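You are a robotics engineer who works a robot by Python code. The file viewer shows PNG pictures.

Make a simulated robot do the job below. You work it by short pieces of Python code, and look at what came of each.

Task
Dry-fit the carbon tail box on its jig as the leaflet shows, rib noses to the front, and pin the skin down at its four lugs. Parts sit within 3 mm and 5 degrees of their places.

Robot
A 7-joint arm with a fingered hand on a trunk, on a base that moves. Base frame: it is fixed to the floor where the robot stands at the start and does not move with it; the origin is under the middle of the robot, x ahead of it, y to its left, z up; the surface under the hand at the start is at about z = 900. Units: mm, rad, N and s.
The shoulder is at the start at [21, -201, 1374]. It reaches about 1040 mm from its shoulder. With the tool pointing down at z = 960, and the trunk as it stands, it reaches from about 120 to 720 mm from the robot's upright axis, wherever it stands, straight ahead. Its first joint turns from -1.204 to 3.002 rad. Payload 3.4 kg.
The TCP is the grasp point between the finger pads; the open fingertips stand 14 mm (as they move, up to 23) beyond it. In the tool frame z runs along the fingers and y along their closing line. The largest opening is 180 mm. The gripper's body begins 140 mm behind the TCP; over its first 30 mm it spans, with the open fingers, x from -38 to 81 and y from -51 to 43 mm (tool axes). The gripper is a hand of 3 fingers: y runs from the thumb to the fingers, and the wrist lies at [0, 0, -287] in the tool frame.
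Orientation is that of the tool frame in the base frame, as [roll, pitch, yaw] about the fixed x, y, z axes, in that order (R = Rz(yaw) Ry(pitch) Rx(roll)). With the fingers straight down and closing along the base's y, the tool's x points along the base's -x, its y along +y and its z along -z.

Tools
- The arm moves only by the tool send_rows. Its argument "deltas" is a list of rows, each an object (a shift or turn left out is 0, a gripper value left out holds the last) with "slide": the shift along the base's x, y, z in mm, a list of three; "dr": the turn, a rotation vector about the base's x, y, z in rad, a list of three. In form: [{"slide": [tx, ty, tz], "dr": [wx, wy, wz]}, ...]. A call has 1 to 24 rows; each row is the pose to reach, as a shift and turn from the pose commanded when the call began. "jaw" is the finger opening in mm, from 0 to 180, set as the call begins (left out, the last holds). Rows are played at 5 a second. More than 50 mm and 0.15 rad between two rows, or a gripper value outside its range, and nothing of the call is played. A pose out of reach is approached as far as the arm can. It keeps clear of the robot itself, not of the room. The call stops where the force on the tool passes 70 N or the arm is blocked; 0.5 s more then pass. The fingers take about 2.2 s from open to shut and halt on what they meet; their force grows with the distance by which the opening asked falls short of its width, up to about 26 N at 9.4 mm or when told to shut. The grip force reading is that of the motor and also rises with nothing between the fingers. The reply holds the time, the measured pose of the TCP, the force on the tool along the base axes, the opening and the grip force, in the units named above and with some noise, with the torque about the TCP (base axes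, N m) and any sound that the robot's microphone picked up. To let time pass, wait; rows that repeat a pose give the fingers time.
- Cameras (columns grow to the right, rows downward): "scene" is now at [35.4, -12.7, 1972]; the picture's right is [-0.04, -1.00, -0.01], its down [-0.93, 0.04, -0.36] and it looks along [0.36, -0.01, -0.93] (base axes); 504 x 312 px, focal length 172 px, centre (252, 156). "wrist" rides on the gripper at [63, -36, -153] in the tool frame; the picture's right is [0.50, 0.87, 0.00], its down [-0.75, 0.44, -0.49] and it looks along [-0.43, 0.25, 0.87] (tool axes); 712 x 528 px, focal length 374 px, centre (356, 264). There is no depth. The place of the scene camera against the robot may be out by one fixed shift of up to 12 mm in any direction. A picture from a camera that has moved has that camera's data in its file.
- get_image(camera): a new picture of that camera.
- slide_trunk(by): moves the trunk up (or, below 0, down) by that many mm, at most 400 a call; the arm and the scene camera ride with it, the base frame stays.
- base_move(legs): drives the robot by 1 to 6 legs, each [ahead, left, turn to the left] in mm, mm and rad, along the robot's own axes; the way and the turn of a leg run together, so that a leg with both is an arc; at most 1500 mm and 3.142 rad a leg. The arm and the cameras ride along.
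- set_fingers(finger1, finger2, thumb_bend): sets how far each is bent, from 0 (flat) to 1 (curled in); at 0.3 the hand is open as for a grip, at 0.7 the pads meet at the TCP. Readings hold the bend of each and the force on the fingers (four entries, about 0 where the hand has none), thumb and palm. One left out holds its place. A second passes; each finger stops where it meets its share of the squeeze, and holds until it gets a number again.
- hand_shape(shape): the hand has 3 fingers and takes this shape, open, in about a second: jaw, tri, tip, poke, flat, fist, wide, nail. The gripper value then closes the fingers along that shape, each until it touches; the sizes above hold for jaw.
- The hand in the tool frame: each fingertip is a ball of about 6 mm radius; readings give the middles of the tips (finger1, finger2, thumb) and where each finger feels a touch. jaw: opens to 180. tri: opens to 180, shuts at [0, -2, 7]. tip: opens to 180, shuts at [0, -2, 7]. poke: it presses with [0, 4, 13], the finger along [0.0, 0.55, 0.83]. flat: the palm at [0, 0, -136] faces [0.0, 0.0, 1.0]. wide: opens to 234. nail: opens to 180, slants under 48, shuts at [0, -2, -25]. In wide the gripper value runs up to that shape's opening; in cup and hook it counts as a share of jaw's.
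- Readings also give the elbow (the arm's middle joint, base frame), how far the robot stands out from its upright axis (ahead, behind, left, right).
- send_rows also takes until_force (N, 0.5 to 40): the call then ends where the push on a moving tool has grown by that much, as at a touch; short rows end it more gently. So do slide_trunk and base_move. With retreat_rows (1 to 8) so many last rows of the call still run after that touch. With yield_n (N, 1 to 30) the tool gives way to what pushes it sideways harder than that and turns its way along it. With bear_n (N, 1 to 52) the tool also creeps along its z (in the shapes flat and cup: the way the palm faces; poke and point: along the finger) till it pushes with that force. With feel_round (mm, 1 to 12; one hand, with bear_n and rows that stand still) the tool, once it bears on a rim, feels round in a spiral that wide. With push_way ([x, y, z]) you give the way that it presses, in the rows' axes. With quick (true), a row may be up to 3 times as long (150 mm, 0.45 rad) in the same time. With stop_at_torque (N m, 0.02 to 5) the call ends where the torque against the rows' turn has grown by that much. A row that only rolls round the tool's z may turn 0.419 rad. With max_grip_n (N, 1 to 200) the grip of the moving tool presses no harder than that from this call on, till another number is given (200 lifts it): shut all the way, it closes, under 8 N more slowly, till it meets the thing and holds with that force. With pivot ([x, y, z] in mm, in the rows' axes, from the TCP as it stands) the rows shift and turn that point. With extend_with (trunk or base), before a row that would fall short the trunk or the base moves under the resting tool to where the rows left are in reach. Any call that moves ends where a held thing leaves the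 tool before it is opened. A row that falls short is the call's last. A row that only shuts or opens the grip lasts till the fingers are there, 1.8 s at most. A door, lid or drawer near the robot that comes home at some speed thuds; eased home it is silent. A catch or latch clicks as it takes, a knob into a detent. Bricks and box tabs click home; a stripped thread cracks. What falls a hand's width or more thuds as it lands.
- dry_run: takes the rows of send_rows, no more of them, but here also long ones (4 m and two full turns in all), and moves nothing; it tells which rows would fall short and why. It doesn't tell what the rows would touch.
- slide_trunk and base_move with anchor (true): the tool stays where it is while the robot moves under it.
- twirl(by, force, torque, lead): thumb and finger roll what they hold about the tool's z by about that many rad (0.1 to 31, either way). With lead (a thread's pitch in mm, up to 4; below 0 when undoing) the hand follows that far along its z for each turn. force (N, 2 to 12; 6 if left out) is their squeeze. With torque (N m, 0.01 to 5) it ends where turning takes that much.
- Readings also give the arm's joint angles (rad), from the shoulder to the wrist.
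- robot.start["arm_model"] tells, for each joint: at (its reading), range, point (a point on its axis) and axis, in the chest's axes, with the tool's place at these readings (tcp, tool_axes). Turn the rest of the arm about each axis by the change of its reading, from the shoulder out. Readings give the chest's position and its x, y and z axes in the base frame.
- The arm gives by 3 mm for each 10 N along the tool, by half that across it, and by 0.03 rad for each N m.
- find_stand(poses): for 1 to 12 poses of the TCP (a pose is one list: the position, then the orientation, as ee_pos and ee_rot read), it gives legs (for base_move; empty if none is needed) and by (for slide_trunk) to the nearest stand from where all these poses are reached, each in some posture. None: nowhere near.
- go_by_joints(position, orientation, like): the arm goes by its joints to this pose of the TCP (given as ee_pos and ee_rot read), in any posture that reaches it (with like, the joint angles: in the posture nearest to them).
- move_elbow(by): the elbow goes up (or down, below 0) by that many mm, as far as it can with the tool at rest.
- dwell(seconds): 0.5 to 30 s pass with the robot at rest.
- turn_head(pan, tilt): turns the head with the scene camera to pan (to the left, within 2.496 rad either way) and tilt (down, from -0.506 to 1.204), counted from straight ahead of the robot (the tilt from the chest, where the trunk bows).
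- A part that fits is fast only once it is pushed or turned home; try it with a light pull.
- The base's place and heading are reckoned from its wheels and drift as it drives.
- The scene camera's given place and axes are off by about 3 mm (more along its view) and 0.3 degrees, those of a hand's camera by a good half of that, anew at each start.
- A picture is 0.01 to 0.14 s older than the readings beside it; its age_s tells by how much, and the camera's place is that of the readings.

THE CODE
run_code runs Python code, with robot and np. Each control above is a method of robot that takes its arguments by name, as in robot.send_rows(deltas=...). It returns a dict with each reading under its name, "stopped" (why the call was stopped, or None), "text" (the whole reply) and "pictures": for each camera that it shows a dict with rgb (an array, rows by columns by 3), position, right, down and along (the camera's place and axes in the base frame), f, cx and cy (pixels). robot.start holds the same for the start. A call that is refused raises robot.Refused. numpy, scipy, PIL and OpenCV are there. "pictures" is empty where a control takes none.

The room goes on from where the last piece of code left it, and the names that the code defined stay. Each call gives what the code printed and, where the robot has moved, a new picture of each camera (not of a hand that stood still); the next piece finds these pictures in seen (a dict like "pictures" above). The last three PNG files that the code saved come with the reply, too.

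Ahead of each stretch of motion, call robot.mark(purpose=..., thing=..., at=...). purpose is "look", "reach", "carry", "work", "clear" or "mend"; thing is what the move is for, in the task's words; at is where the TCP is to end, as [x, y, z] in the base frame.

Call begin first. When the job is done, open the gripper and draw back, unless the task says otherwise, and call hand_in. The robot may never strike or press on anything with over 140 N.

Request:
begin()

```text
The code runs in /workdir/runs/start0.
time: 0.0
ee_pos: [364.0, -286.5, 1250.0]
ee_rot: [3.14, 0.0, 3.14]
contact_force: [-0.1, 0.3, 0.2]
moment: [0.03, -0.03, 0.02]
opening: 179.8
gripper_force: 0.0
shape: jaw
bend: [0.3, 0.3, 0.3]
finger forces: [0.0, 0.1, 0.0, 0.0, 0.0, 0.0]
fingertips: [[83.5, 47.7, 6.5], [-83.1, 48.1, 7.4], [0.3, -96.7, 6.9]]
joint angles: [-0.258, 2.105, 0.445, 2.063, -1.054, 1.45, 2.222]
elbow: [102.8, -525.0, 1569.7]
trunk travel left (down, up): [-479.0, 63.0]
robot x, y, heading: [1.1, 0.3, -0.002]
stands out: [456.0, 256.0, 236.0, 620.0]
chest position: [1.9, -7.3, 1373.1]
chest axes: [[1.0, 0.0, -0.0038], [0.0, 1.0, 0.0052], [0.0038, -0.0052, 1.0]]
head pan, tilt: [-0.042, 1.201]
at 0 s; pictures: scene, wrist
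```

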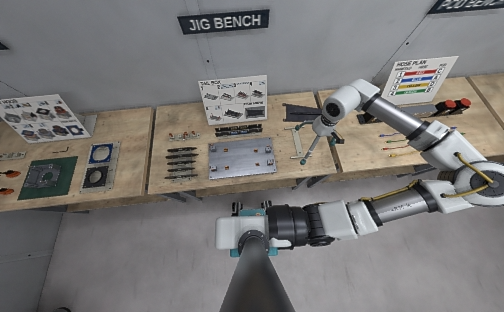

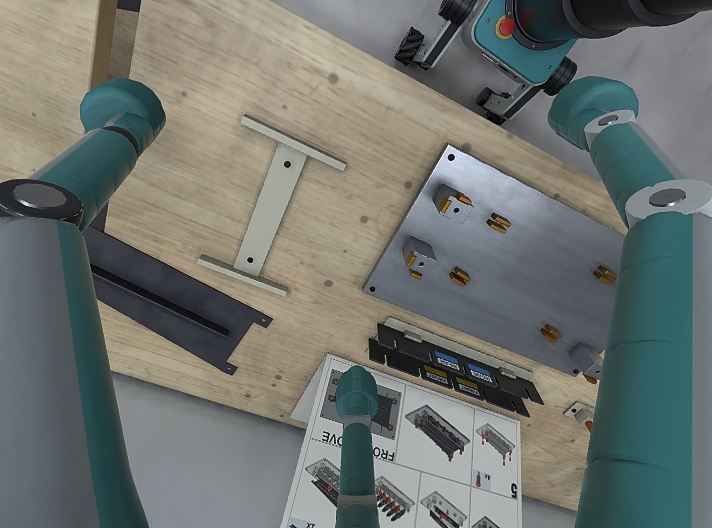

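```python
from PIL import Image
import cv2, json
print(robot.start.keys())
print(robot.start['arm_model'])
for k,p in robot.start['pictures'].items():
    print(k,{a:(b if a!='rgb' else b.shape) for a,b in p.items()})
def save(img,name,box=None,s=1):
    im=Image.fromarray(img)
    if box: im=im.crop(box)
    im=im.resize((int(im.width*s),int(im.height*s)),Image.LANCZOS)
    im.save(name)
P0=robot.start['pictures']
save(P0['scene']['rgb'],'a.png',(140,60,360,200),6)
save(P0['wrist']['rgb'],'b.png',(280,300,620,528),4)
save(P0['wrist']['rgb'],'c.png',None,2)
```

```text
dict_keys(['stopped', 'text', 'time', 'ee_pos', 'ee_rot', 'contact_force', 'moment', 'opening', 'gripper_force', 'shape', 'bend', 'finger forces', 'fingertips', 'joint angles', 'elbow', 'trunk travel left (down, up)', 'robot x, y, heading', 'stands out', 'chest position', 'chest axes', 'head pan, tilt', 'pictures', 'arm_model'])
{'at': [-0.25813, 2.10574, 0.44523, 2.0635, -1.05435, 1.44967, 2.22233], 'range': [[-1.15192, 2.96706], [-0.40143, 2.56563], [-2.56563, 2.56563], [0.03491, 2.51327], [-2.86234, 2.86234], [-2.00713, 2.00713], [-3.00197, 3.00197]], 'point': [[17.7, -118.9, 1.2], [17.7, -193.8, 1.6], [32.6, -292.9, 59.0], [98.5, -516.8, 197.2], [206.8, -469.6, 199.3], [357.6, -271.9, 169.0], [357.9, -272.4, 114.0]], 'axis': [[0.0, -1.0, 0.0052], [-0.9673, 0.0013, 0.2537], [0.1293, -0.8577, 0.4976], [-0.2195, 0.4646, 0.8579], [0.7908, 0.5997, -0.1224], [-0.6052, 0.796, -0.0103], [0.0049, -0.0092, -0.9999]], 'slides': [False, False, False, False, False, False, False], 'tcp': [359.0, -274.6, -118.2], 'tool_axes': [[-1.0, 0.0015, -0.0049], [0.0015, 1.0, -0.0091], [0.0049, -0.0092, -0.9999]]}
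scene {'position': array([  35.4,  -12.7, 1972. ]), 'right': array([-0.0413, -0.9991, -0.0051]), 'down': array([-0.9318,  0.0403, -0.3606]), 'along': array([ 0.3605, -0.0101, -0.9327]), 'f': 172.1, 'cx': 252.0, 'cy': 156.0, 'age_s': 0.039, 'rgb': (312, 504, 3)}
wrist {'position': array([ 300.7, -323.7, 1401.9]), 'right': array([-0.4985,  0.8669,  0.0026]), 'down': array([0.7553, 0.4329, 0.492 ]), 'along': array([ 0.4254,  0.2472, -0.8706]), 'f': 373.8, 'cx': 356.0, 'cy': 264.0, 'age_s': 0.02, 'rgb': (528, 712, 3)}
at 0 s; pictures: a.png, b.png, c.png
```

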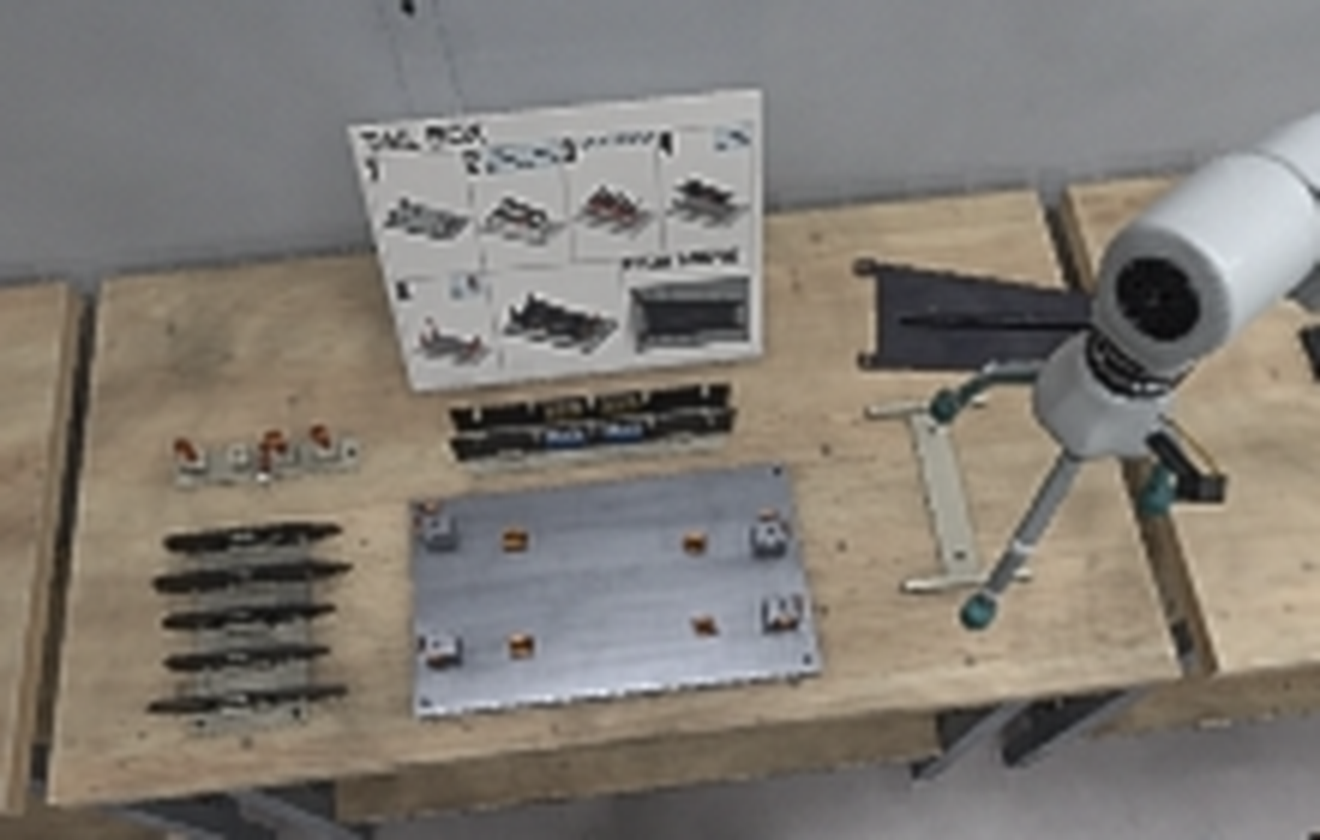

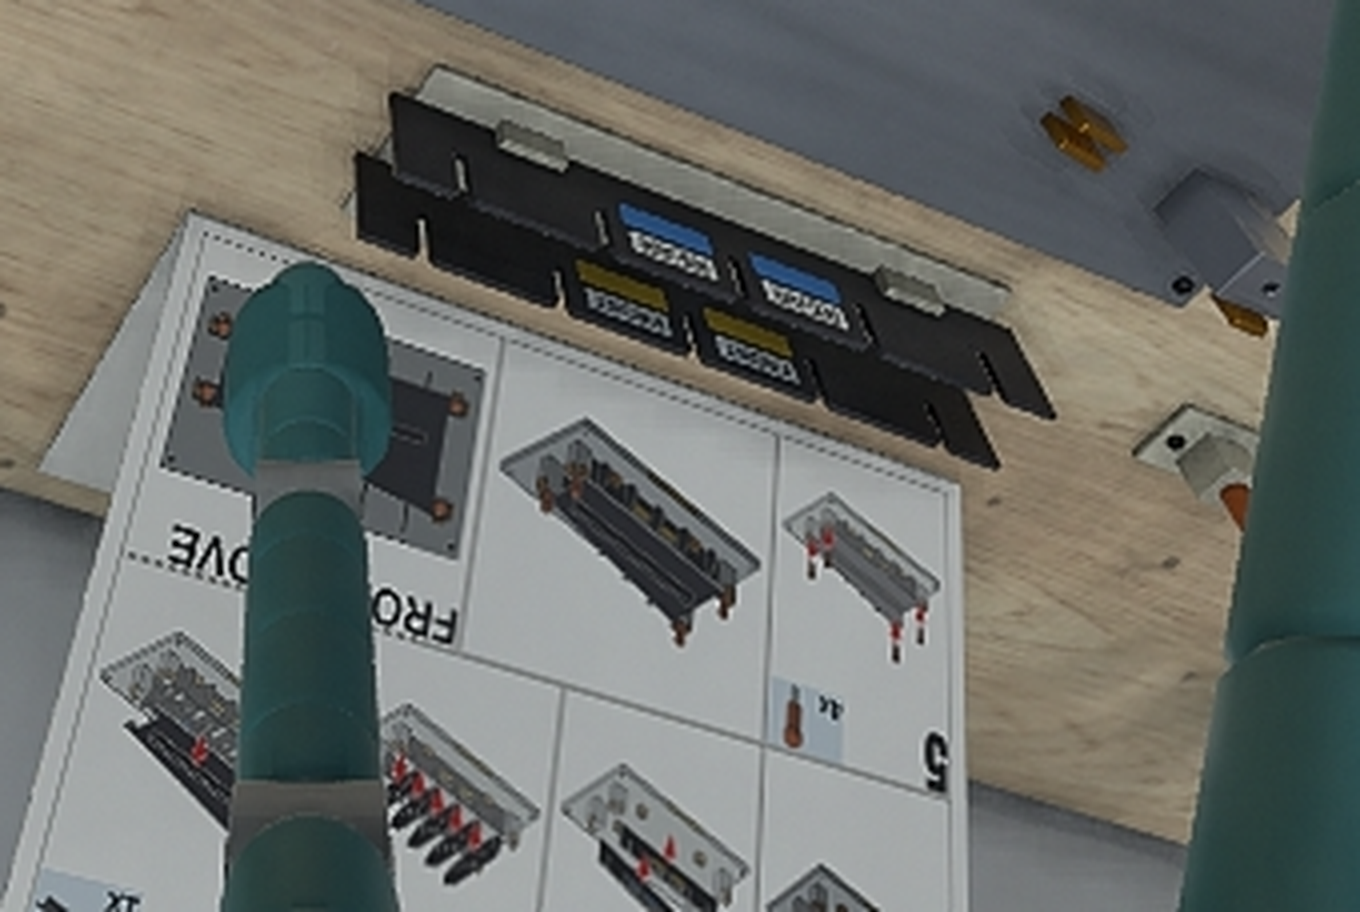

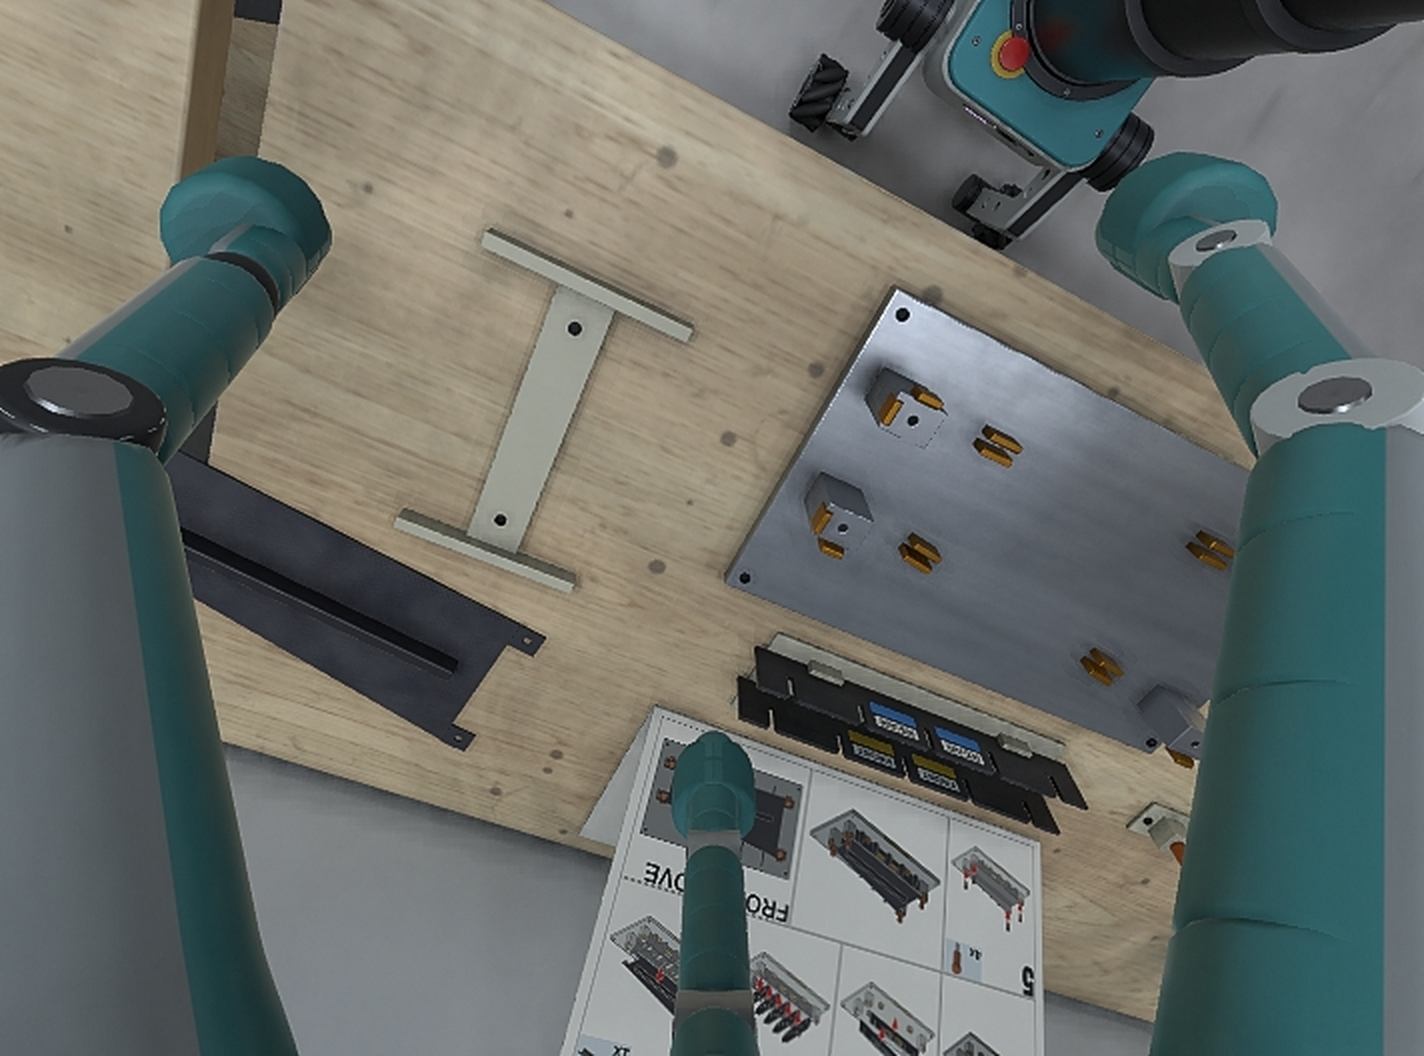

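```python
from scipy.spatial.transform import Rotation as Rot
def ray(p,u,v):
    d=p['along']+p['right']*(u-p['cx'])/p['f']+p['down']*(v-p['cy'])/p['f']
    return d/np.linalg.norm(d)
def bp(p,u,v,z):
    d=ray(p,u,v); t=(z-p['position'][2])/d[2]; return p['position']+t*d
def proj(p,X):
    X=np.asarray(X,float)-p['position']
    z=X@p['along']
    return np.stack([p['cx']+p['f']*(X@p['right'])/z,p['cy']+p['f']*(X@p['down'])/z],-1)
def tri(obs):
    A=np.zeros((3,3));b=np.zeros(3)
    for p,u,v in obs:
        d=ray(p,u,v);M=np.eye(3)-np.outer(d,d);A+=M;b+=M@p['position']
    X=np.linalg.solve(A,b)
    return X,[np.round(proj(p,X)-[u,v],1) for p,u,v in obs]
def ortho(p,z,x0,x1,y0,y1,s=2,name=None,grid=50,img=None):
    xs=np.arange(x1,x0,-1/s);ys=np.arange(y1,y0,-1/s)
    X,Y=np.meshgrid(xs,ys,indexing='ij')
    uv=proj(p,np.stack([X,Y,np.full_like(X,z)],-1)).astype(np.float32)
    o=cv2.remap(p['rgb'] if img is None else img,uv[...,0]-0.5,uv[...,1]-0.5,cv2.INTER_CUBIC)
    o=np.ascontiguousarray(o)
    if grid:
        for x in np.arange(np.ceil(x0/grid)*grid,x1,grid):
            r=int((x1-x)*s);cv2.line(o,(0,r),(12,r),(255,0,0),1);cv2.putText(o,str(int(x)),(14,r+4),0,0.4,(255,0,0),1)
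        for y in np.arange(np.ceil(y0/grid)*grid,y1,grid):
            c=int((y1-y)*s);cv2.line(o,(c,0),(c,12),(255,0,0),1);cv2.putText(o,str(int(y)),(c-12,24),0,0.4,(255,0,0),1)
    if name: Image.fromarray(o).save(name)
    return o
def avg(cam,n=8):
    ps=[robot.get_image(camera=cam) for i in range(n)]
    ps=[q['pictures'][cam] if 'pictures' in q else q for q in ps]
    p=dict(ps[-1]);p['rgb']=np.mean([q['rgb'].astype(float) for q in ps],0).round().astype(np.uint8)
    for k in ['position','right','down','along']: p[k]=np.mean([q[k] for q in ps],0)
    return p
r=robot.get_image(camera='scene');print(r.keys())
S0=avg('scene',12);W0=avg('wrist',8)
print({k:v for k,v in S0.items() if k!='rgb'})
ortho(S0,900,250,950,-600,600,1.2,'a.png')
ortho(W0,900,250,950,-600,600,1.2,'b.png')
save(S0['rgb'],'c.png',(150,60,330,200),8)
```

```text
dict_keys(['stopped', 'text', 'taken', 'pictures'])
{'position': array([  35.4,  -12.7, 1972. ]), 'right': array([-0.0413, -0.9991, -0.0051]), 'down': array([-0.9318,  0.0403, -0.3606]), 'along': array([ 0.3605, -0.0101, -0.9327]), 'f': 172.1, 'cx': 252.0, 'cy': 156.0, 'age_s': 0.039}
at 0 s; pictures: a.png, b.png, c.png
```

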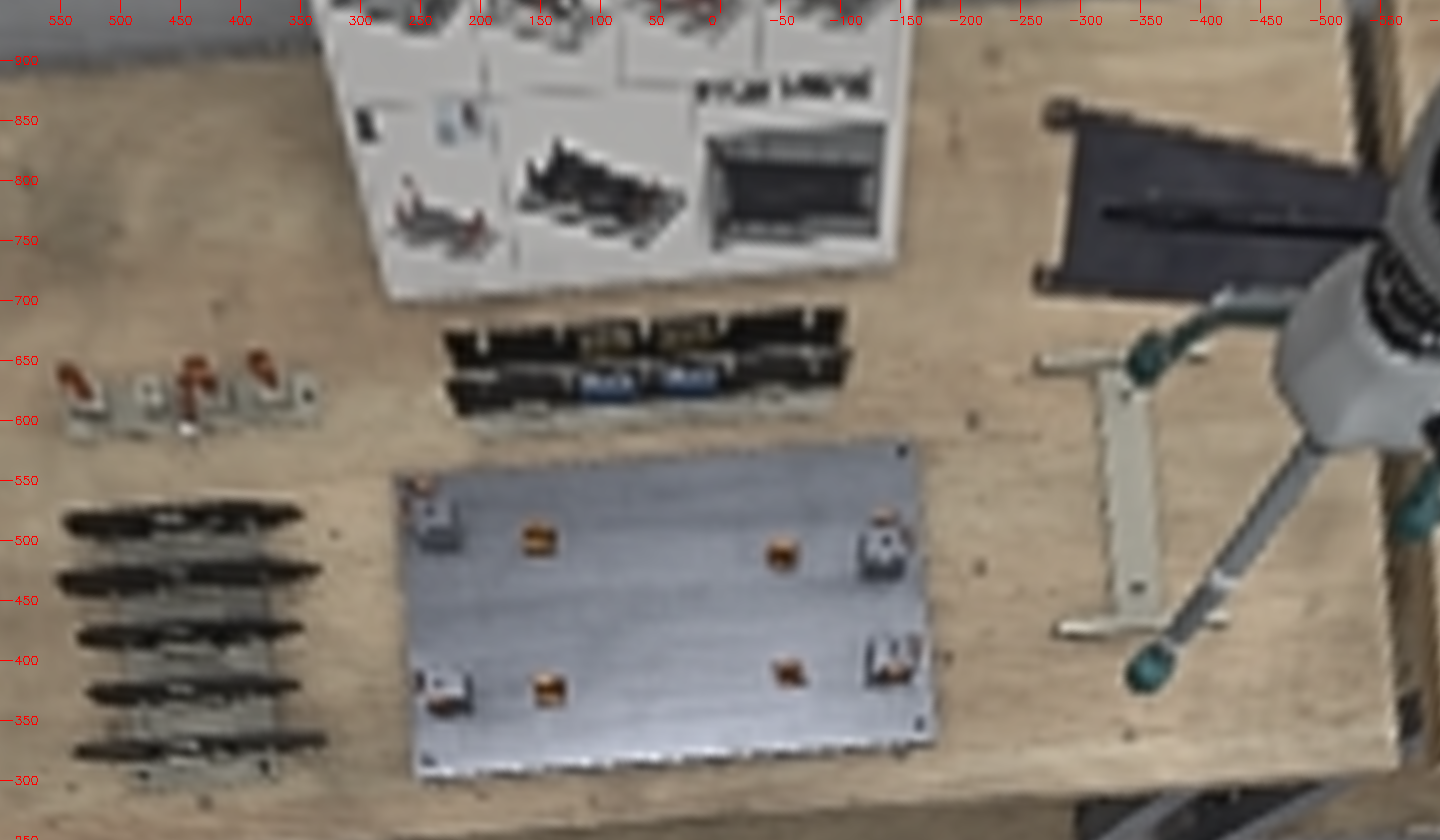

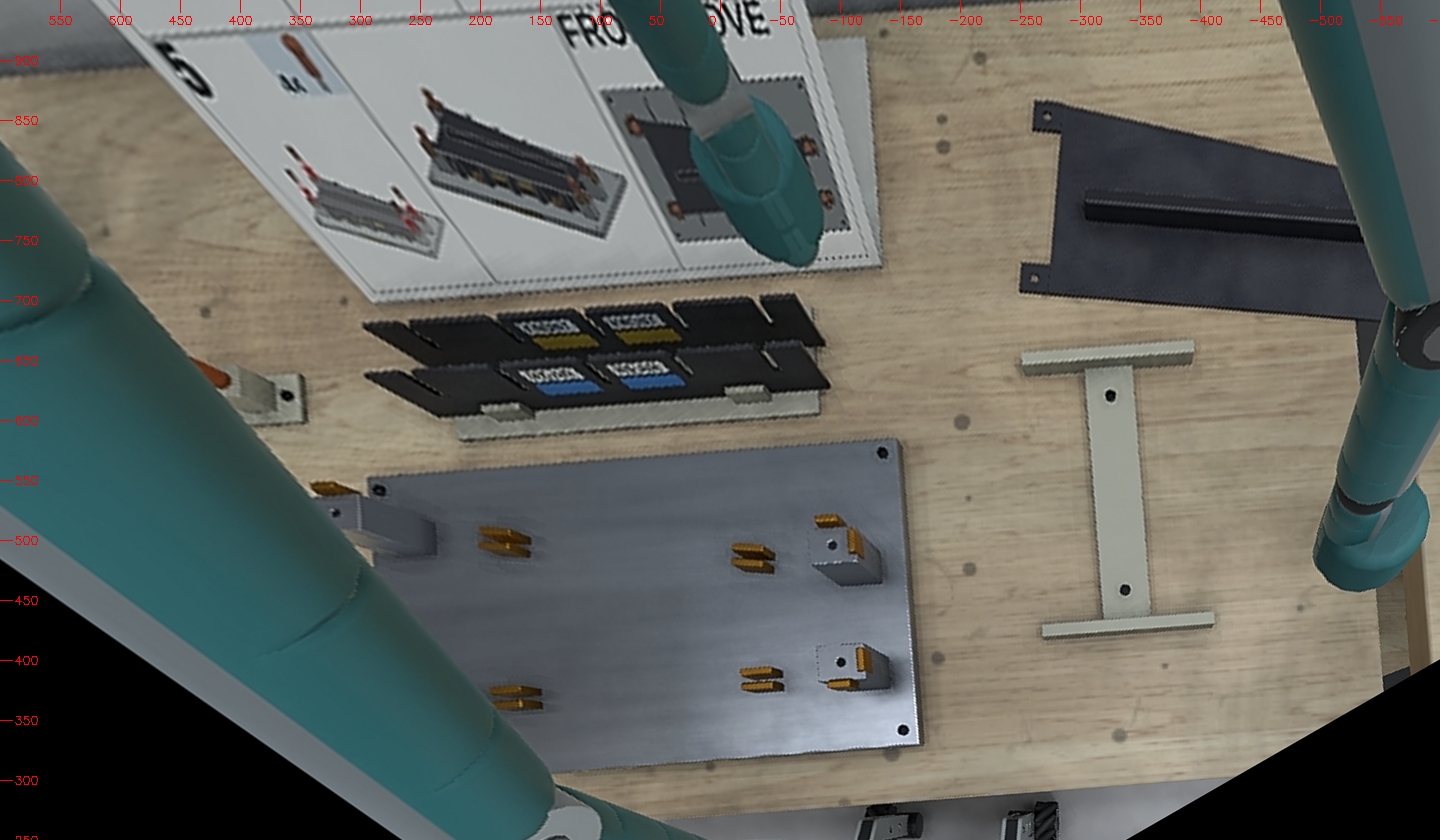

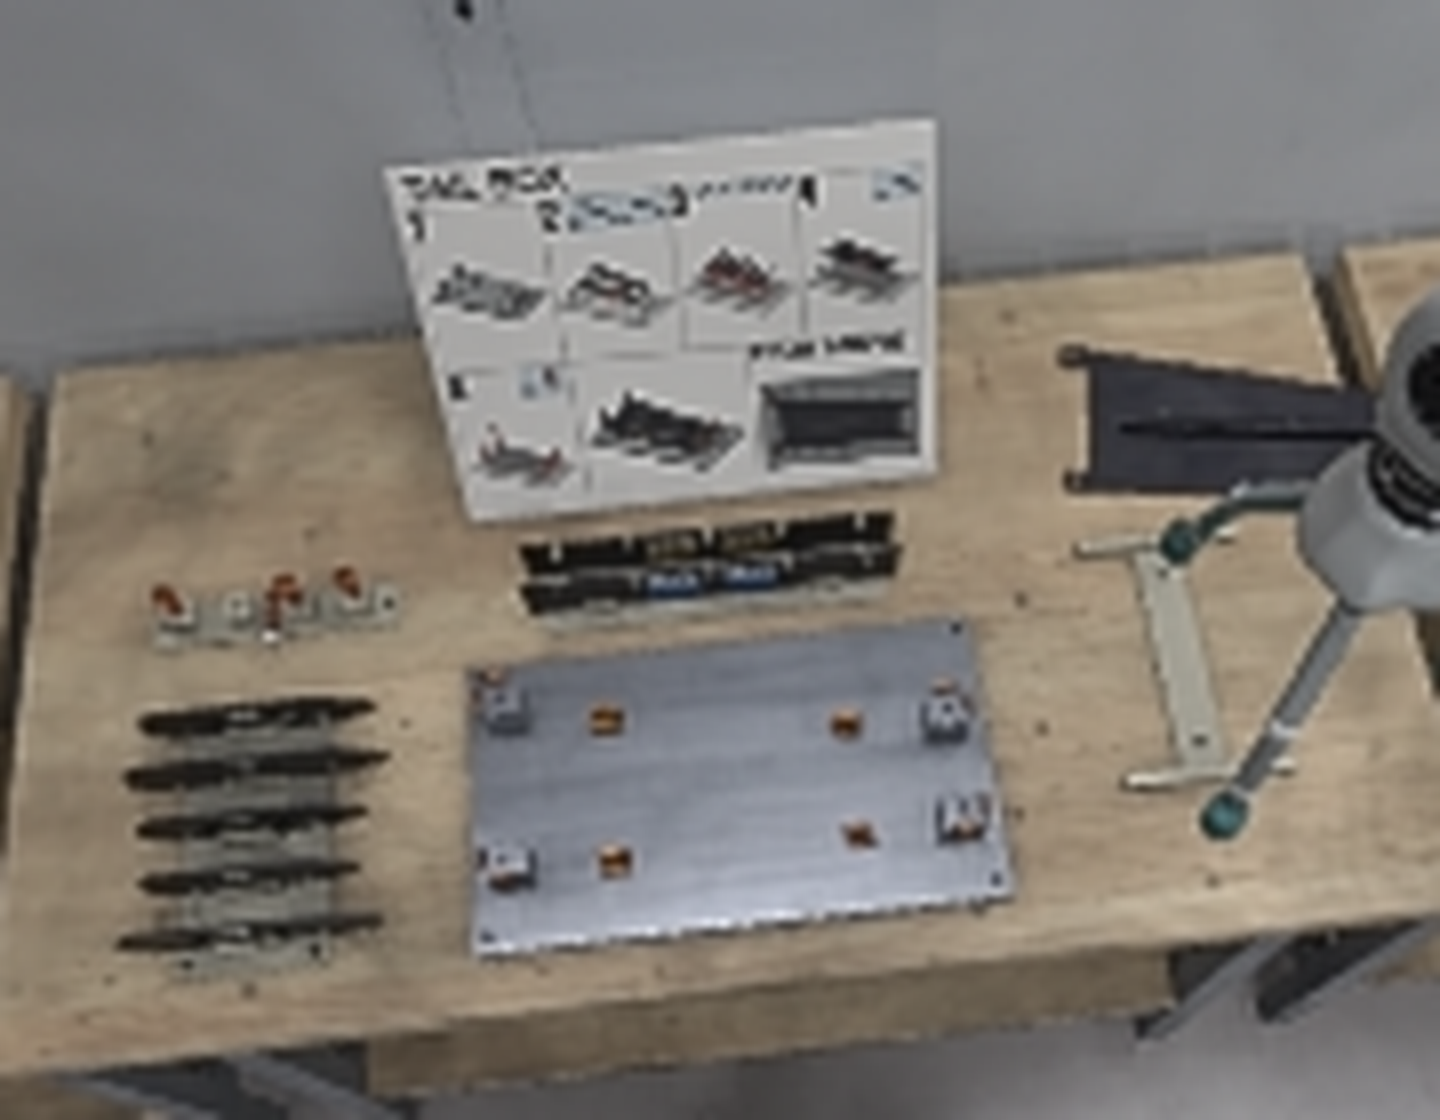

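```python
def Rdown(deg):
    a=np.radians(deg)
    x=np.array([np.cos(a),np.sin(a),0]);z=np.array([0,0,-1.]);y=np.cross(z,x)
    return np.column_stack([x,y,z])
def eul(R): return list(Rot.from_matrix(R).as_euler('xyz'))
def pose(p,deg): return list(map(float,p))+eul(Rdown(deg))
sets={'all':[pose((770,-420,925),-95),pose((610,520,960),-90),pose((320,440,940),-90),pose((505,440,940),90),pose((440,50,950),0),pose((640,65,940),-90),pose((360,230,980),0)],
'noskin':[pose((610,520,960),-90),pose((320,440,940),-90),pose((505,440,940),90),pose((440,50,950),0),pose((640,65,940),-90),pose((360,230,980),0),pose((390,-110,980),0)],
'skin':[pose((770,-420,925),-95),pose((440,50,970),-90)]}
for k,v in sets.items():
    try: print(k,robot.find_stand(poses=v))
    except Exception as e: print(k,e)
save(S0['rgb'],'a.png',(150,150,400,312),5)
save(W0['rgb'],'b.png',(370,0,712,140),4)
```

```text
all {'stopped': None, 'text': 'legs: [[75.0, -75.0, 0.0], [0.0, 0.0, 1.571]]\nby: 0.0', 'legs': [[75.0, -75.0, 0.0], [0.0, 0.0, 1.571]], 'by': 0.0, 'pictures': {}}
noskin {'stopped': None, 'text': 'legs: [[0.0, 375.0, 0.0], [0.0, 0.0, 0.262]]\nby: -100.0', 'legs': [[0.0, 375.0, 0.0], [0.0, 0.0, 0.262]], 'by': -100.0, 'pictures': {}}
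skin {'stopped': None, 'text': 'legs: [[75.0, -150.0, 0.0]]\nby: -400.0', 'legs': [[75.0, -150.0, 0.0]], 'by': -400.0, 'pictures': {}}
at 0 s; pictures: scene, wrist, a.png, b.png
```

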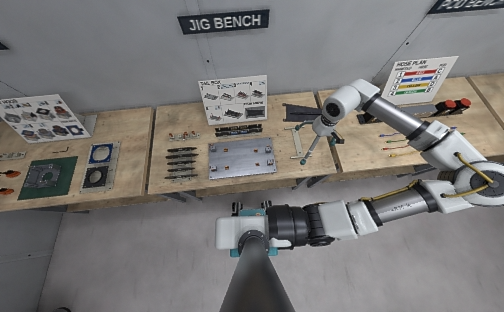

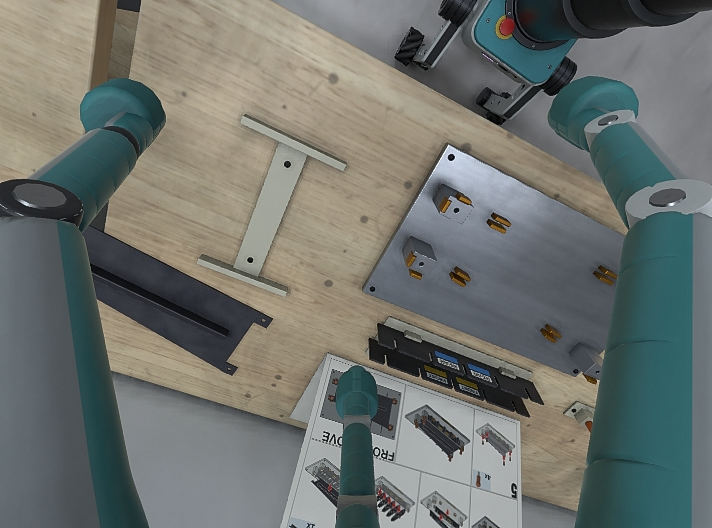

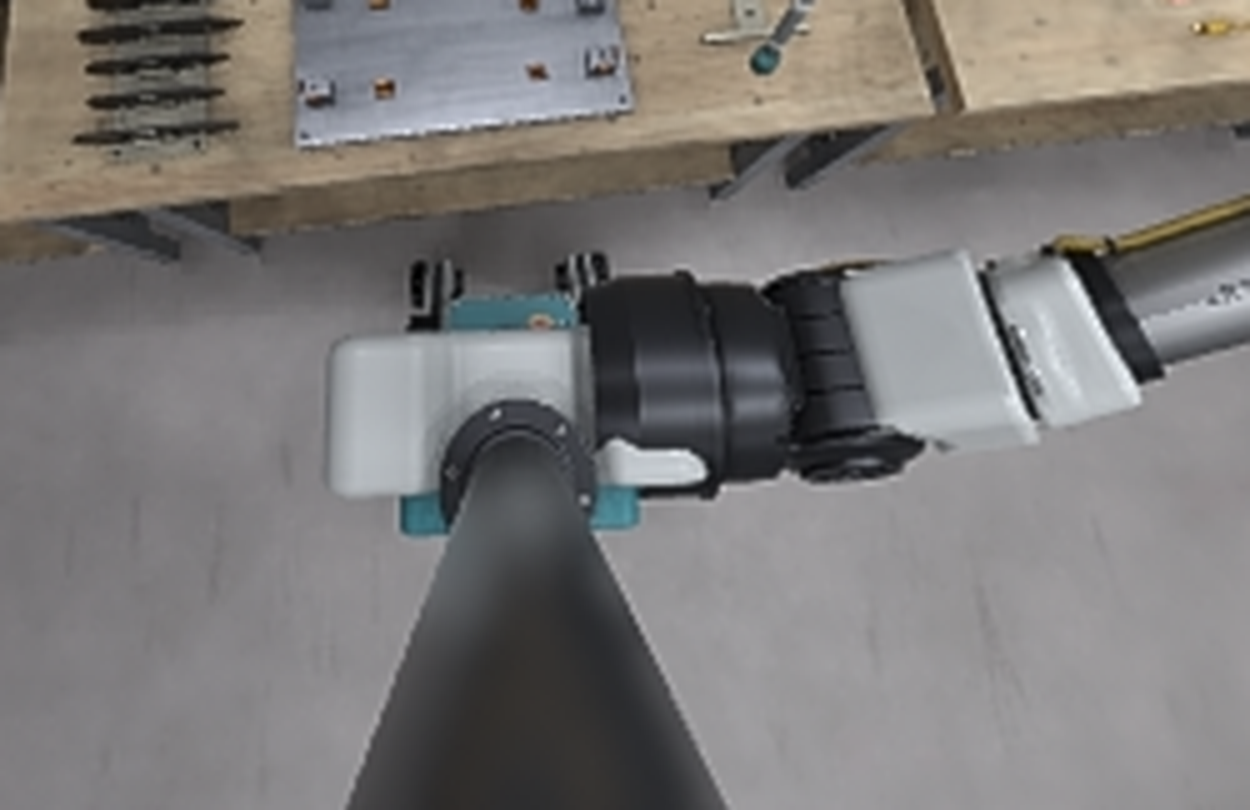

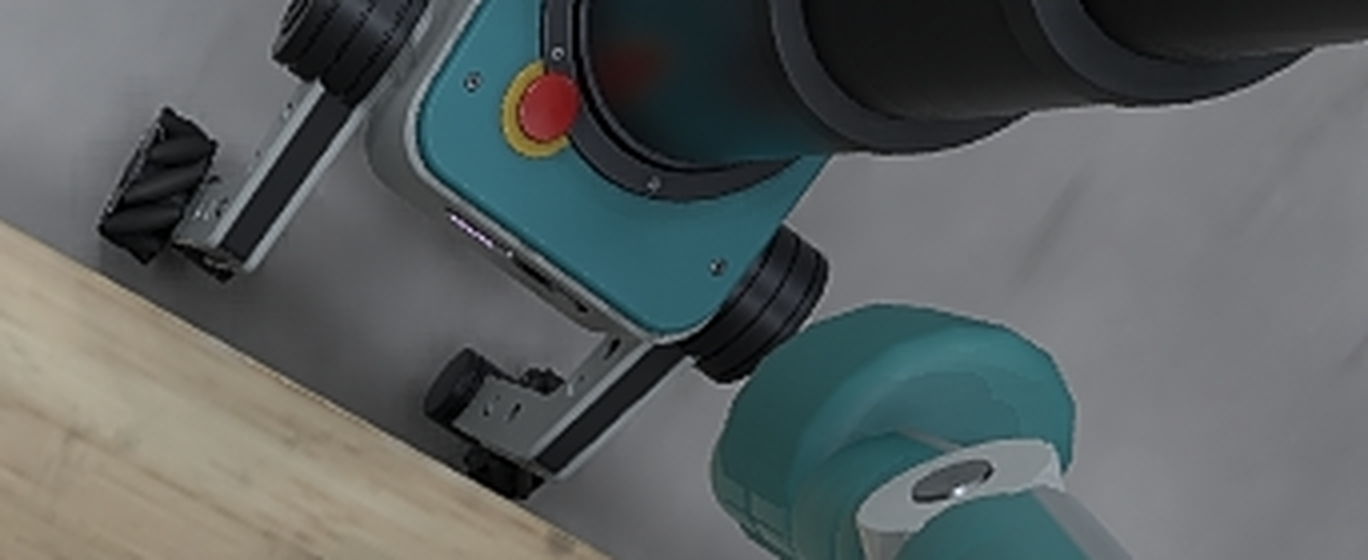

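```python
for n,(u,v) in {'legL1':(260,255),'legL1b':(258,238),'legL2':(178,262),'legR1':(715,197),'legR2':(790,188)}.items():
    print(n,bp(S0,150+u/5,150+v/5,0).round())
for n,(u,v) in {'wheelL':(420,260),'wheelR':(598,252)}.items():
    print(n,bp(S0,150+u/5,150+v/5,60).round())
for z in (150,250,400,700,800):
    print(z,bp(S0,150+232/5,150+235/5,z).round(),bp(S0,150+735/5,150+180/5,z).round())
AM=robot.start['arm_model']
q0=np.array(AM['at']);QR=np.array(AM['range']);PT=np.array(AM['point']);AX=np.array(AM['axis']);AX/=np.linalg.norm(AX,axis=1)[:,None]
def fk(q):
    R=np.eye(3);t=np.zeros(3);pts=[]
    for i in range(7):
        pts.append(R@PT[i]+t)
        Ri=Rot.from_rotvec(AX[i]*(q[i]-q0[i])).as_matrix()
        t=R@(PT[i]-Ri@PT[i])+t;R=R@Ri
    return R@np.array(AM['tcp'])+t,R@np.array(AM['tool_axes']).T,pts
from scipy.optimize import least_squares
def ik(p,R,base=(0,0,0),zc=1373,qi=None,w=0.05):
    Rb=Rot.from_euler('z',base[2]).as_matrix()
    pl=Rb.T@(np.array(p)-np.array([base[0],base[1],zc]))-np.array([1,-7.5,0]);Rl=Rb.T@R
    qi=q0 if qi is None else np.array(qi)
    def f(q):
        a,b,_=fk(q)
        return np.r_[(a-pl)/10,Rot.from_matrix(b@Rl.T).as_rotvec()*30,w*(q-qi)[:6],0.001*(q-qi)[6]]
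    s=least_squares(f,np.clip(qi,QR[:,0]+.01,QR[:,1]-.01),bounds=(QR[:,0],QR[:,1]))
    return s.x,np.linalg.norm(s.fun[:6])
for base in [(0,330,0.1),(0,330,0.25)]:
  print(base)
  for p,d in [((610,520,980),-90),((320,440,940),-90),((505,440,940),-90),((440,50,950),0),((440,-80,950),0),((440,190,950),0),((650,65,940),-90),((360,230,980),-90),((390,-110,980),-90)]:
    q,e=ik(p,Rdown(d),base,qi=np.r_[q0[:6],0]);print(p,d,q.round(2),round(e,2),fk(q)[2][3].round())
```

```text
legL1 [283. 546.   0.]
legL1b [321. 553.   0.]
legL2 [276. 728.   0.]
legR1 [ 369. -485.    0.]
legR2 [ 382. -659.    0.]
wheelL [251. 183.  60.]
wheelR [ 251. -203.   60.]
150 [307. 565. 150.] [ 378. -496.  150.]
250 [293. 533. 250.] [ 359. -469.  250.]
400 [270. 485. 400.] [ 331. -429.  400.]
700 [225. 390. 700.] [ 274. -350.  700.]
800 [210. 359. 800.] [ 256. -323.  800.]
(0, 330, 0.1)
(610, 520, 980) -90 [-1.15  2.57  0.85  1.73 -1.18  0.67  0.99] 22.13 [ 333. -383.  120.]
(320, 440, 940) -90 [-1.15  2.57  0.81  2.18 -1.51  0.7   1.53] 14.64 [ 333. -383.  119.]
(505, 440, 940) -90 [-1.15  2.57  0.76  1.87 -1.29  0.67  1.13] 15.74 [ 333. -384.  118.]
(440, 50, 950) 0 [-0.99  2.17  0.38  1.89 -1.43  0.82 -0.8 ] 0.0 [ 223. -505.  102.]
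(440, -80, 950) 0 [-0.78  1.88  0.2   1.75 -1.42  0.94 -1.19] 0.0 [ 126. -558.   69.]
(440, 190, 950) 0 [-1.13  2.5   0.56  1.91 -1.4   0.78 -0.46] 0.0 [ 318. -409.  114.]
(650, 65, 940) -90 [-1.15  2.57  0.24  1.32 -0.65  0.71  0.17] 2.74 [ 329. -396.  108.]
(360, 230, 980) -90 [-1.08  2.56  0.63  2.14 -1.53  0.82  1.45] 0.0 [ 322. -389.  136.]
(390, -110, 980) -90 [-0.23  1.91 -0.37  1.87 -1.38  0.9   0.3 ] 0.0 [  73. -560.  109.]
(0, 330, 0.25)
(610, 520, 980) -90 [-1.15  2.57  0.78  1.65 -1.15  0.72  1.04] 16.65 [ 333. -384.  119.]
(320, 440, 940) -90 [-1.15  2.57  0.78  2.16 -1.53  0.72  1.67] 11.2 [ 333. -384.  118.]
(505, 440, 940) -90 [-1.15  2.57  0.7   1.82 -1.27  0.7   1.21] 10.95 [ 333. -385.  117.]
(440, 50, 950) 0 [-0.78  1.9   0.22  1.97 -1.57  0.93 -0.75] 0.0 [ 133. -555.   75.]
(440, -80, 950) 0 [-0.78  1.31  0.58  1.82 -1.8   1.42 -1.21] 0.0 [ -20. -571.  -74.]
(440, 190, 950) 0 [-1.06  2.32  0.47  2.   -1.5   0.8  -0.37] 0.0 [ 270. -465.  111.]
(650, 65, 940) -90 [-1.15  2.42  0.21  1.3  -0.71  0.76  0.2 ] 0.0 [ 298. -443.   94.]
(360, 230, 980) -90 [-1.03  2.39  0.56  2.23 -1.61  0.85  1.54] 0.0 [ 283. -442.  131.]
(390, -110, 980) -90 [-0.05  2.09 -0.84  1.94 -1.18  0.63  0.19] 0.0 [  47. -538.  174.]
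at 0 s; pictures: none, as the robot has not moved
```

```python
cur_p=np.array(robot.start['ee_pos']);cur_R=Rot.from_euler('xyz',robot.start['ee_rot']).as_matrix()
def rel(p,deg,base):
    Rb=Rot.from_euler('z',base[2]).as_matrix()
    return Rb.T@(np.array(p,float)-np.array([base[0],base[1],0])),deg-np.degrees(base[2])
def dry(seq,base):
    rows=[]
    for p,d in seq:
        pl,dl=rel(p,d,base)
        rows.append({'slide':list(pl-cur_p),'dr':[0,0,float(np.radians(dl-180))]})
    return robot.dry_run(deltas=rows)
for base in [(0,330,0.1),(0,330,0.3),(-20,400,0.3),(0,250,0.5)]:
    print(base)
    for seq in [[((600,65,1100),270),((655,65,940),270),((440,50,950),270),((505,440,1050),270),((505,440,940),270),((320,440,940),270)],
                [((600,65,1100),270),((440,50,1050),360),((505,440,1050),450),((610,520,980),450)]]:
        try: print(dry(seq,base)['text'])
        except Exception as e: print('ERR',e)
```

```text
(0, 330, 0.1)
would fall short: row 2, 4, 5, 6 (row 2: joint 1, 2 at its end (1 is at the shoulder); short by 35.0 mm and 0.0 rad; another posture of the arm reaches the last pose; with extend_with the robot looks for a place from which the rows are in reach)
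fingertips at the last pose, as now bent (base frame): [[272.0, 0.0, 934.0], [288.0, 165.0, 934.0], [423.0, 68.0, 934.0]]
would fall short: row 3, 4 (row 3: joint 1, 2 at its end (1 is at the shoulder); short by 158.0 mm and 0.628 rad; another posture of the arm reaches the last pose; with extend_with the robot looks for a place from which the rows are in reach)
fingertips at the last pose, as now bent (base frame): [[680.0, 206.0, 974.0], [664.0, 41.0, 974.0], [529.0, 138.0, 974.0]]
(0, 330, 0.3)
would fall short: row 4, 5, 6 (row 4: joint 1, 2 at its end (1 is at the shoulder); short by 74.0 mm and 0.0 rad; another posture of the arm reaches the last pose; with extend_with the robot looks for a place from which the rows are in reach)
fingertips at the last pose, as now bent (base frame): [[266.0, -54.0, 934.0], [315.0, 104.0, 934.0], [428.0, -18.0, 934.0]]
every row is in reach
fingertips at the last pose, as now bent (base frame): [[708.0, 67.0, 974.0], [658.0, -92.0, 974.0], [546.0, 30.0, 974.0]]
(-20, 400, 0.3)
would fall short: row 5, 6 (row 5: joint 1, 2 at its end (1 is at the shoulder); short by 107.0 mm and 0.0 rad; another posture of the arm reaches the last pose; with extend_with the robot looks for a place from which the rows are in reach)
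fingertips at the last pose, as now bent (base frame): [[264.0, -127.0, 934.0], [314.0, 32.0, 934.0], [427.0, -90.0, 934.0]]
every row is in reach
fingertips at the last pose, as now bent (base frame): [[706.0, -6.0, 974.0], [657.0, -165.0, 974.0], [544.0, -43.0, 974.0]]
(0, 250, 0.5)
every row is in reach
fingertips at the last pose, as now bent (base frame): [[288.0, -36.0, 934.0], [368.0, 110.0, 934.0], [454.0, -32.0, 934.0]]
every row is in reach
fingertips at the last pose, as now bent (base frame): [[745.0, -5.0, 974.0], [665.0, -151.0, 974.0], [579.0, -9.0, 974.0]]
at 0 s; pictures: scene, wrist
```

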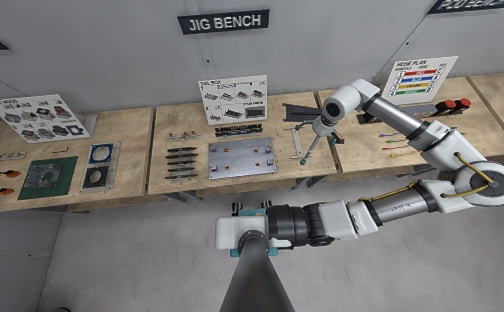

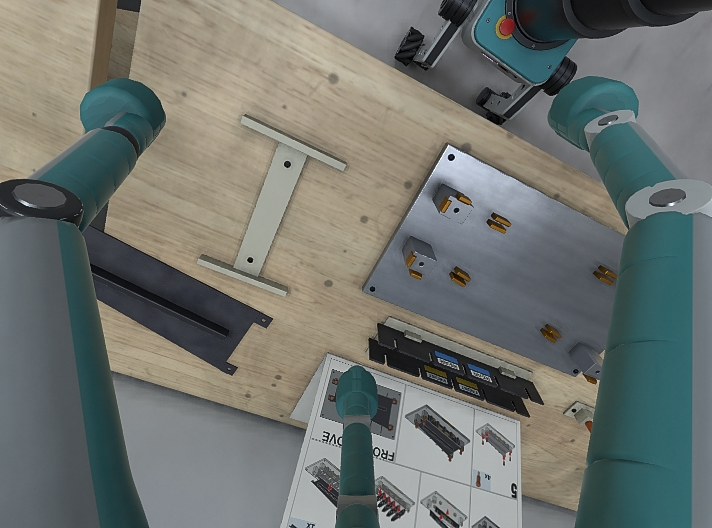

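```python
tg=[((610,520,980),-90),((590,440,920),-90),((320,440,940),-90),((505,440,940),-90),((440,50,950),0),((440,-80,950),0),((440,190,950),0),((650,65,940),-90),((360,230,980),-90),((390,-110,980),-90),((490,-110,980),-90)]
for base in [(-40,300,0.5),(-40,300,0.65),(-40,250,0.7),(-40,350,0.6)]:
  print(base)
  for p,d in tg:
    q,e=ik(p,Rdown(d),base,qi=np.r_[-0.3,1.9,0.2,1.9,-1.4,1.1,0]);print(' ',p,d,q.round(2),round(e,2),fk(q)[2][3].round())
  for seq in [[((600,65,1100),270),((655,65,940),270),((440,50,950),270),((505,440,1050),270),((505,440,940),270),((320,440,940),270),((320,440,1050),270),((440,-80,1050),360),((440,-80,950),360)],
                [((600,65,1100),270),((440,50,1050),360),((505,440,1050),450),((610,520,980),450),((320,440,940),450)]]:
        try: print(dry(seq,base)['text'].split('\n')[0])
        except Exception as e: print('ERR',e)
```

```text
(-40, 300, 0.5)
  (610, 520, 980) -90 [-1.15  2.57  0.64  1.46 -1.01  0.78  1.02] 10.56 [ 332. -387.  115.]
  (590, 440, 920) -90 [-1.15  2.57  0.46  1.52 -0.97  0.65  0.97] 8.03 [ 331. -391.  111.]
  (320, 440, 940) -90 [-1.15  2.57  0.7   2.06 -1.49  0.74  1.79] 6.36 [ 333. -385.  117.]
  (505, 440, 940) -90 [-1.15  2.57  0.57  1.66 -1.15  0.72  1.23] 5.32 [ 332. -388.  114.]
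  (440, 50, 950) 0 [-0.25  1.93 -0.47  1.99 -1.48  0.77 -0.73] 0.0 [  76. -558.  116.]
  (440, -80, 950) 0 [-0.01  2.06 -1.    1.87 -1.1   0.55 -1.31] 0.0 [  37. -546.  160.]
  (440, 190, 950) 0 [-0.9   2.11  0.28  2.01 -1.52  0.81 -0.34] 0.0 [ 198. -519.  107.]
  (650, 65, 940) -90 [-1.1   2.07  0.32  1.28 -1.01  0.89  0.36] 0.0 [ 202. -527.   64.]
  (360, 230, 980) -90 [-0.88  2.22  0.36  2.24 -1.62  0.84  1.58] 0.0 [ 222. -494.  133.]
  (390, -110, 980) -90 [ 0.17  2.18 -1.25  1.98 -1.04  0.5   0.12] 0.0 [  -6. -525.  198.]
  (490, -110, 980) -90 [ 0.04  2.04 -0.97  1.71 -0.99  0.7   0.1 ] 0.0 [  29. -548.  155.]
every row is in reach
every row is in reach
(-40, 300, 0.65)
  (610, 520, 980) -90 [-1.15  2.57  0.52  1.36 -0.91  0.82  1.01] 5.27 [ 332. -389.  112.]
  (590, 440, 920) -90 [-1.15  2.57  0.31  1.46 -0.83  0.65  0.94] 3.27 [ 330. -395.  109.]
  (320, 440, 940) -90 [-1.15  2.57  0.64  2.06 -1.53  0.75  1.95] 2.76 [ 332. -387.  115.]
  (505, 440, 940) -90 [-1.15  2.57  0.45  1.62 -1.09  0.72  1.27] 0.62 [ 331. -391.  111.]
  (440, 50, 950) 0 [-0.1   2.09 -0.87  2.05 -1.35  0.51 -0.8 ] 0.0 [  55. -539.  170.]
  (440, -80, 950) 0 [ 0.18  2.13 -1.38  1.91 -0.96  0.42 -1.47] 0.0 [  -9. -535.  180.]
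  (440, 190, 950) 0 [-0.56  1.8   0.02  2.08 -1.67  0.99 -0.31] 0.0 [  91. -568.   61.]
  (650, 65, 940) -90 [-0.79  1.8   0.13  1.36 -1.21  0.97  0.43] 0.0 [ 106. -567.   46.]
  (360, 230, 980) -90 [-0.69  1.96  0.17  2.32 -1.72  0.96  1.61] 0.0 [ 138. -547.  101.]
  (390, -110, 980) -90 [ 0.37  2.26 -1.59  2.01 -0.98  0.44 -0.  ] 0.0 [ -63. -510.  209.]
  (490, -110, 980) -90 [ 0.23  2.14 -1.35  1.77 -0.83  0.58 -0.05] 0.0 [ -17. -535.  180.]
every row is in reach
every row is in reach
(-40, 250, 0.7)
  (610, 520, 980) -90 [-1.15  2.57  0.52  1.35 -0.9   0.81  1.04] 6.68 [ 332. -389.  113.]
  (590, 440, 920) -90 [-1.15  2.57  0.33  1.45 -0.83  0.65  0.99] 4.48 [ 330. -394.  109.]
  (320, 440, 940) -90 [-1.15  2.57  0.66  2.01 -1.47  0.75  1.92] 4.23 [ 332. -386.  116.]
  (505, 440, 940) -90 [-1.15  2.57  0.47  1.6  -1.07  0.73  1.29] 2.02 [ 331. -391.  112.]
  (440, 50, 950) 0 [-0.15  2.08 -0.77  2.1  -1.45  0.55 -0.59] 0.0 [  66. -540.  165.]
  (440, -80, 950) 0 [ 0.13  2.15 -1.32  1.99 -1.07  0.39 -1.26] 0.0 [   1. -532.  187.]
  (440, 190, 950) 0 [-0.74  1.93  0.15  2.08 -1.63  0.9  -0.18] 0.0 [ 136. -552.   86.]
  (650, 65, 940) -90 [-0.79  1.81  0.13  1.4  -1.23  0.96  0.54] 0.0 [ 108. -566.   49.]
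  (360, 230, 980) -90 [-0.81  2.11  0.29  2.29 -1.68  0.89  1.75] 0.0 [ 187. -520.  122.]
  (390, -110, 980) -90 [ 0.32  2.28 -1.54  2.1  -1.08  0.39  0.19] 0.0 [ -52. -506.  217.]
  (490, -110, 980) -90 [ 0.22  2.16 -1.33  1.85 -0.9   0.54  0.1 ] 0.0 [ -17. -530.  188.]
every row is in reach
every row is in reach
(-40, 350, 0.6)
  (610, 520, 980) -90 [-1.15  2.57  0.51  1.38 -0.91  0.84  0.97] 3.94 [ 332. -390.  112.]
  (590, 440, 920) -90 [-1.15  2.57  0.29  1.47 -0.83  0.65  0.88] 2.16 [ 329. -395.  108.]
  (320, 440, 940) -90 [-1.15  2.57  0.61  2.12 -1.6   0.76  1.98] 1.29 [ 332. -387.  115.]
  (505, 440, 940) -90 [-1.15  2.52  0.46  1.65 -1.15  0.74  1.25] 0.0 [ 323. -405.  108.]
  (440, 50, 950) 0 [-0.05  2.09 -0.96  1.99 -1.24  0.5  -1.01] 0.0 [  45. -540.  171.]
  (440, -80, 950) 0 [ 0.21  2.11 -1.41  1.82 -0.86  0.47 -1.65] 0.0 [ -13. -539.  172.]
  (440, 190, 950) 0 [-0.36  1.85 -0.25  2.07 -1.62  0.91 -0.44] 0.0 [  81. -566.   85.]
  (650, 65, 940) -90 [ 0.1   1.34 -0.19  1.28 -1.76  1.42  0.36] 0.0 [  59. -567.  -87.]
  (360, 230, 980) -90 [-0.41  1.85 -0.09  2.32 -1.74  1.02  1.44] 0.0 [  88. -564.   84.]
  (390, -110, 980) -90 [ 0.4   2.24 -1.61  1.91 -0.88  0.49 -0.18] 0.0 [ -66. -515.  199.]
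  (490, -110, 980) -90 [ 0.22  2.1  -1.35  1.66 -0.75  0.62 -0.2 ] 0.0 [ -13. -540.  169.]
every row is in reach
every row is in reach
at 0 s; pictures: scene, wrist
```

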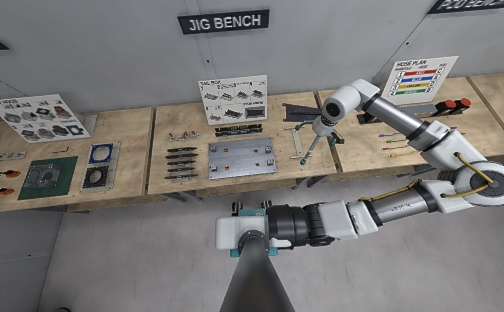

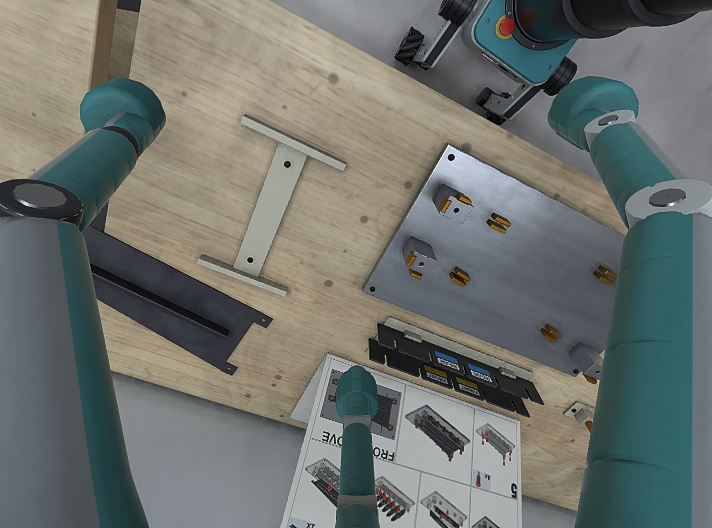

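```python
robot.mark(purpose='reach',thing='spars (stand at the jig)',at=[425,256,1250])
r=robot.base_move(legs=[[51,312,0.55]])
print(r['text'])
S1=avg('scene',6);W1=avg('wrist',6)
save(W1['rgb'],'a.png',None,2)
ortho(W1,900,250,750,-100,650,2,'b.png')
```

```text
time: 2.8
ee_pos: [424.1, 257.8, 1249.4]
ee_rot: [-3.14, -0.001, -2.586]
contact_force: [-0.1, 0.0, -0.1]
moment: [-0.01, -0.03, -0.03]
opening: 179.8
gripper_force: 0.1
shape: jaw
bend: [0.3, 0.3, 0.3]
finger forces: [0.0, 0.0, 0.0, 0.0, 0.0, 0.0]
fingertips: [[83.5, 47.7, 6.5], [-83.1, 48.1, 7.4], [0.3, -96.7, 6.9]]
joint angles: [-0.26, 2.108, 0.445, 2.063, -1.052, 1.449, 2.222]
elbow: [326.9, -82.6, 1567.3]
trunk travel left (down, up): [-479.0, 63.0]
robot x, y, heading: [-35.0, 310.7, 0.558]
stands out: [456.0, 290.0, 270.0, 619.0]
chest position: [-30.2, 306.1, 1372.7]
chest axes: [[0.8495, 0.5275, -0.0038], [-0.5275, 0.8495, 0.0048], [0.0058, -0.0021, 1.0]]
head pan, tilt: [-0.042, 1.201]
at 3 s; pictures: scene, wrist, a.png, b.png
```

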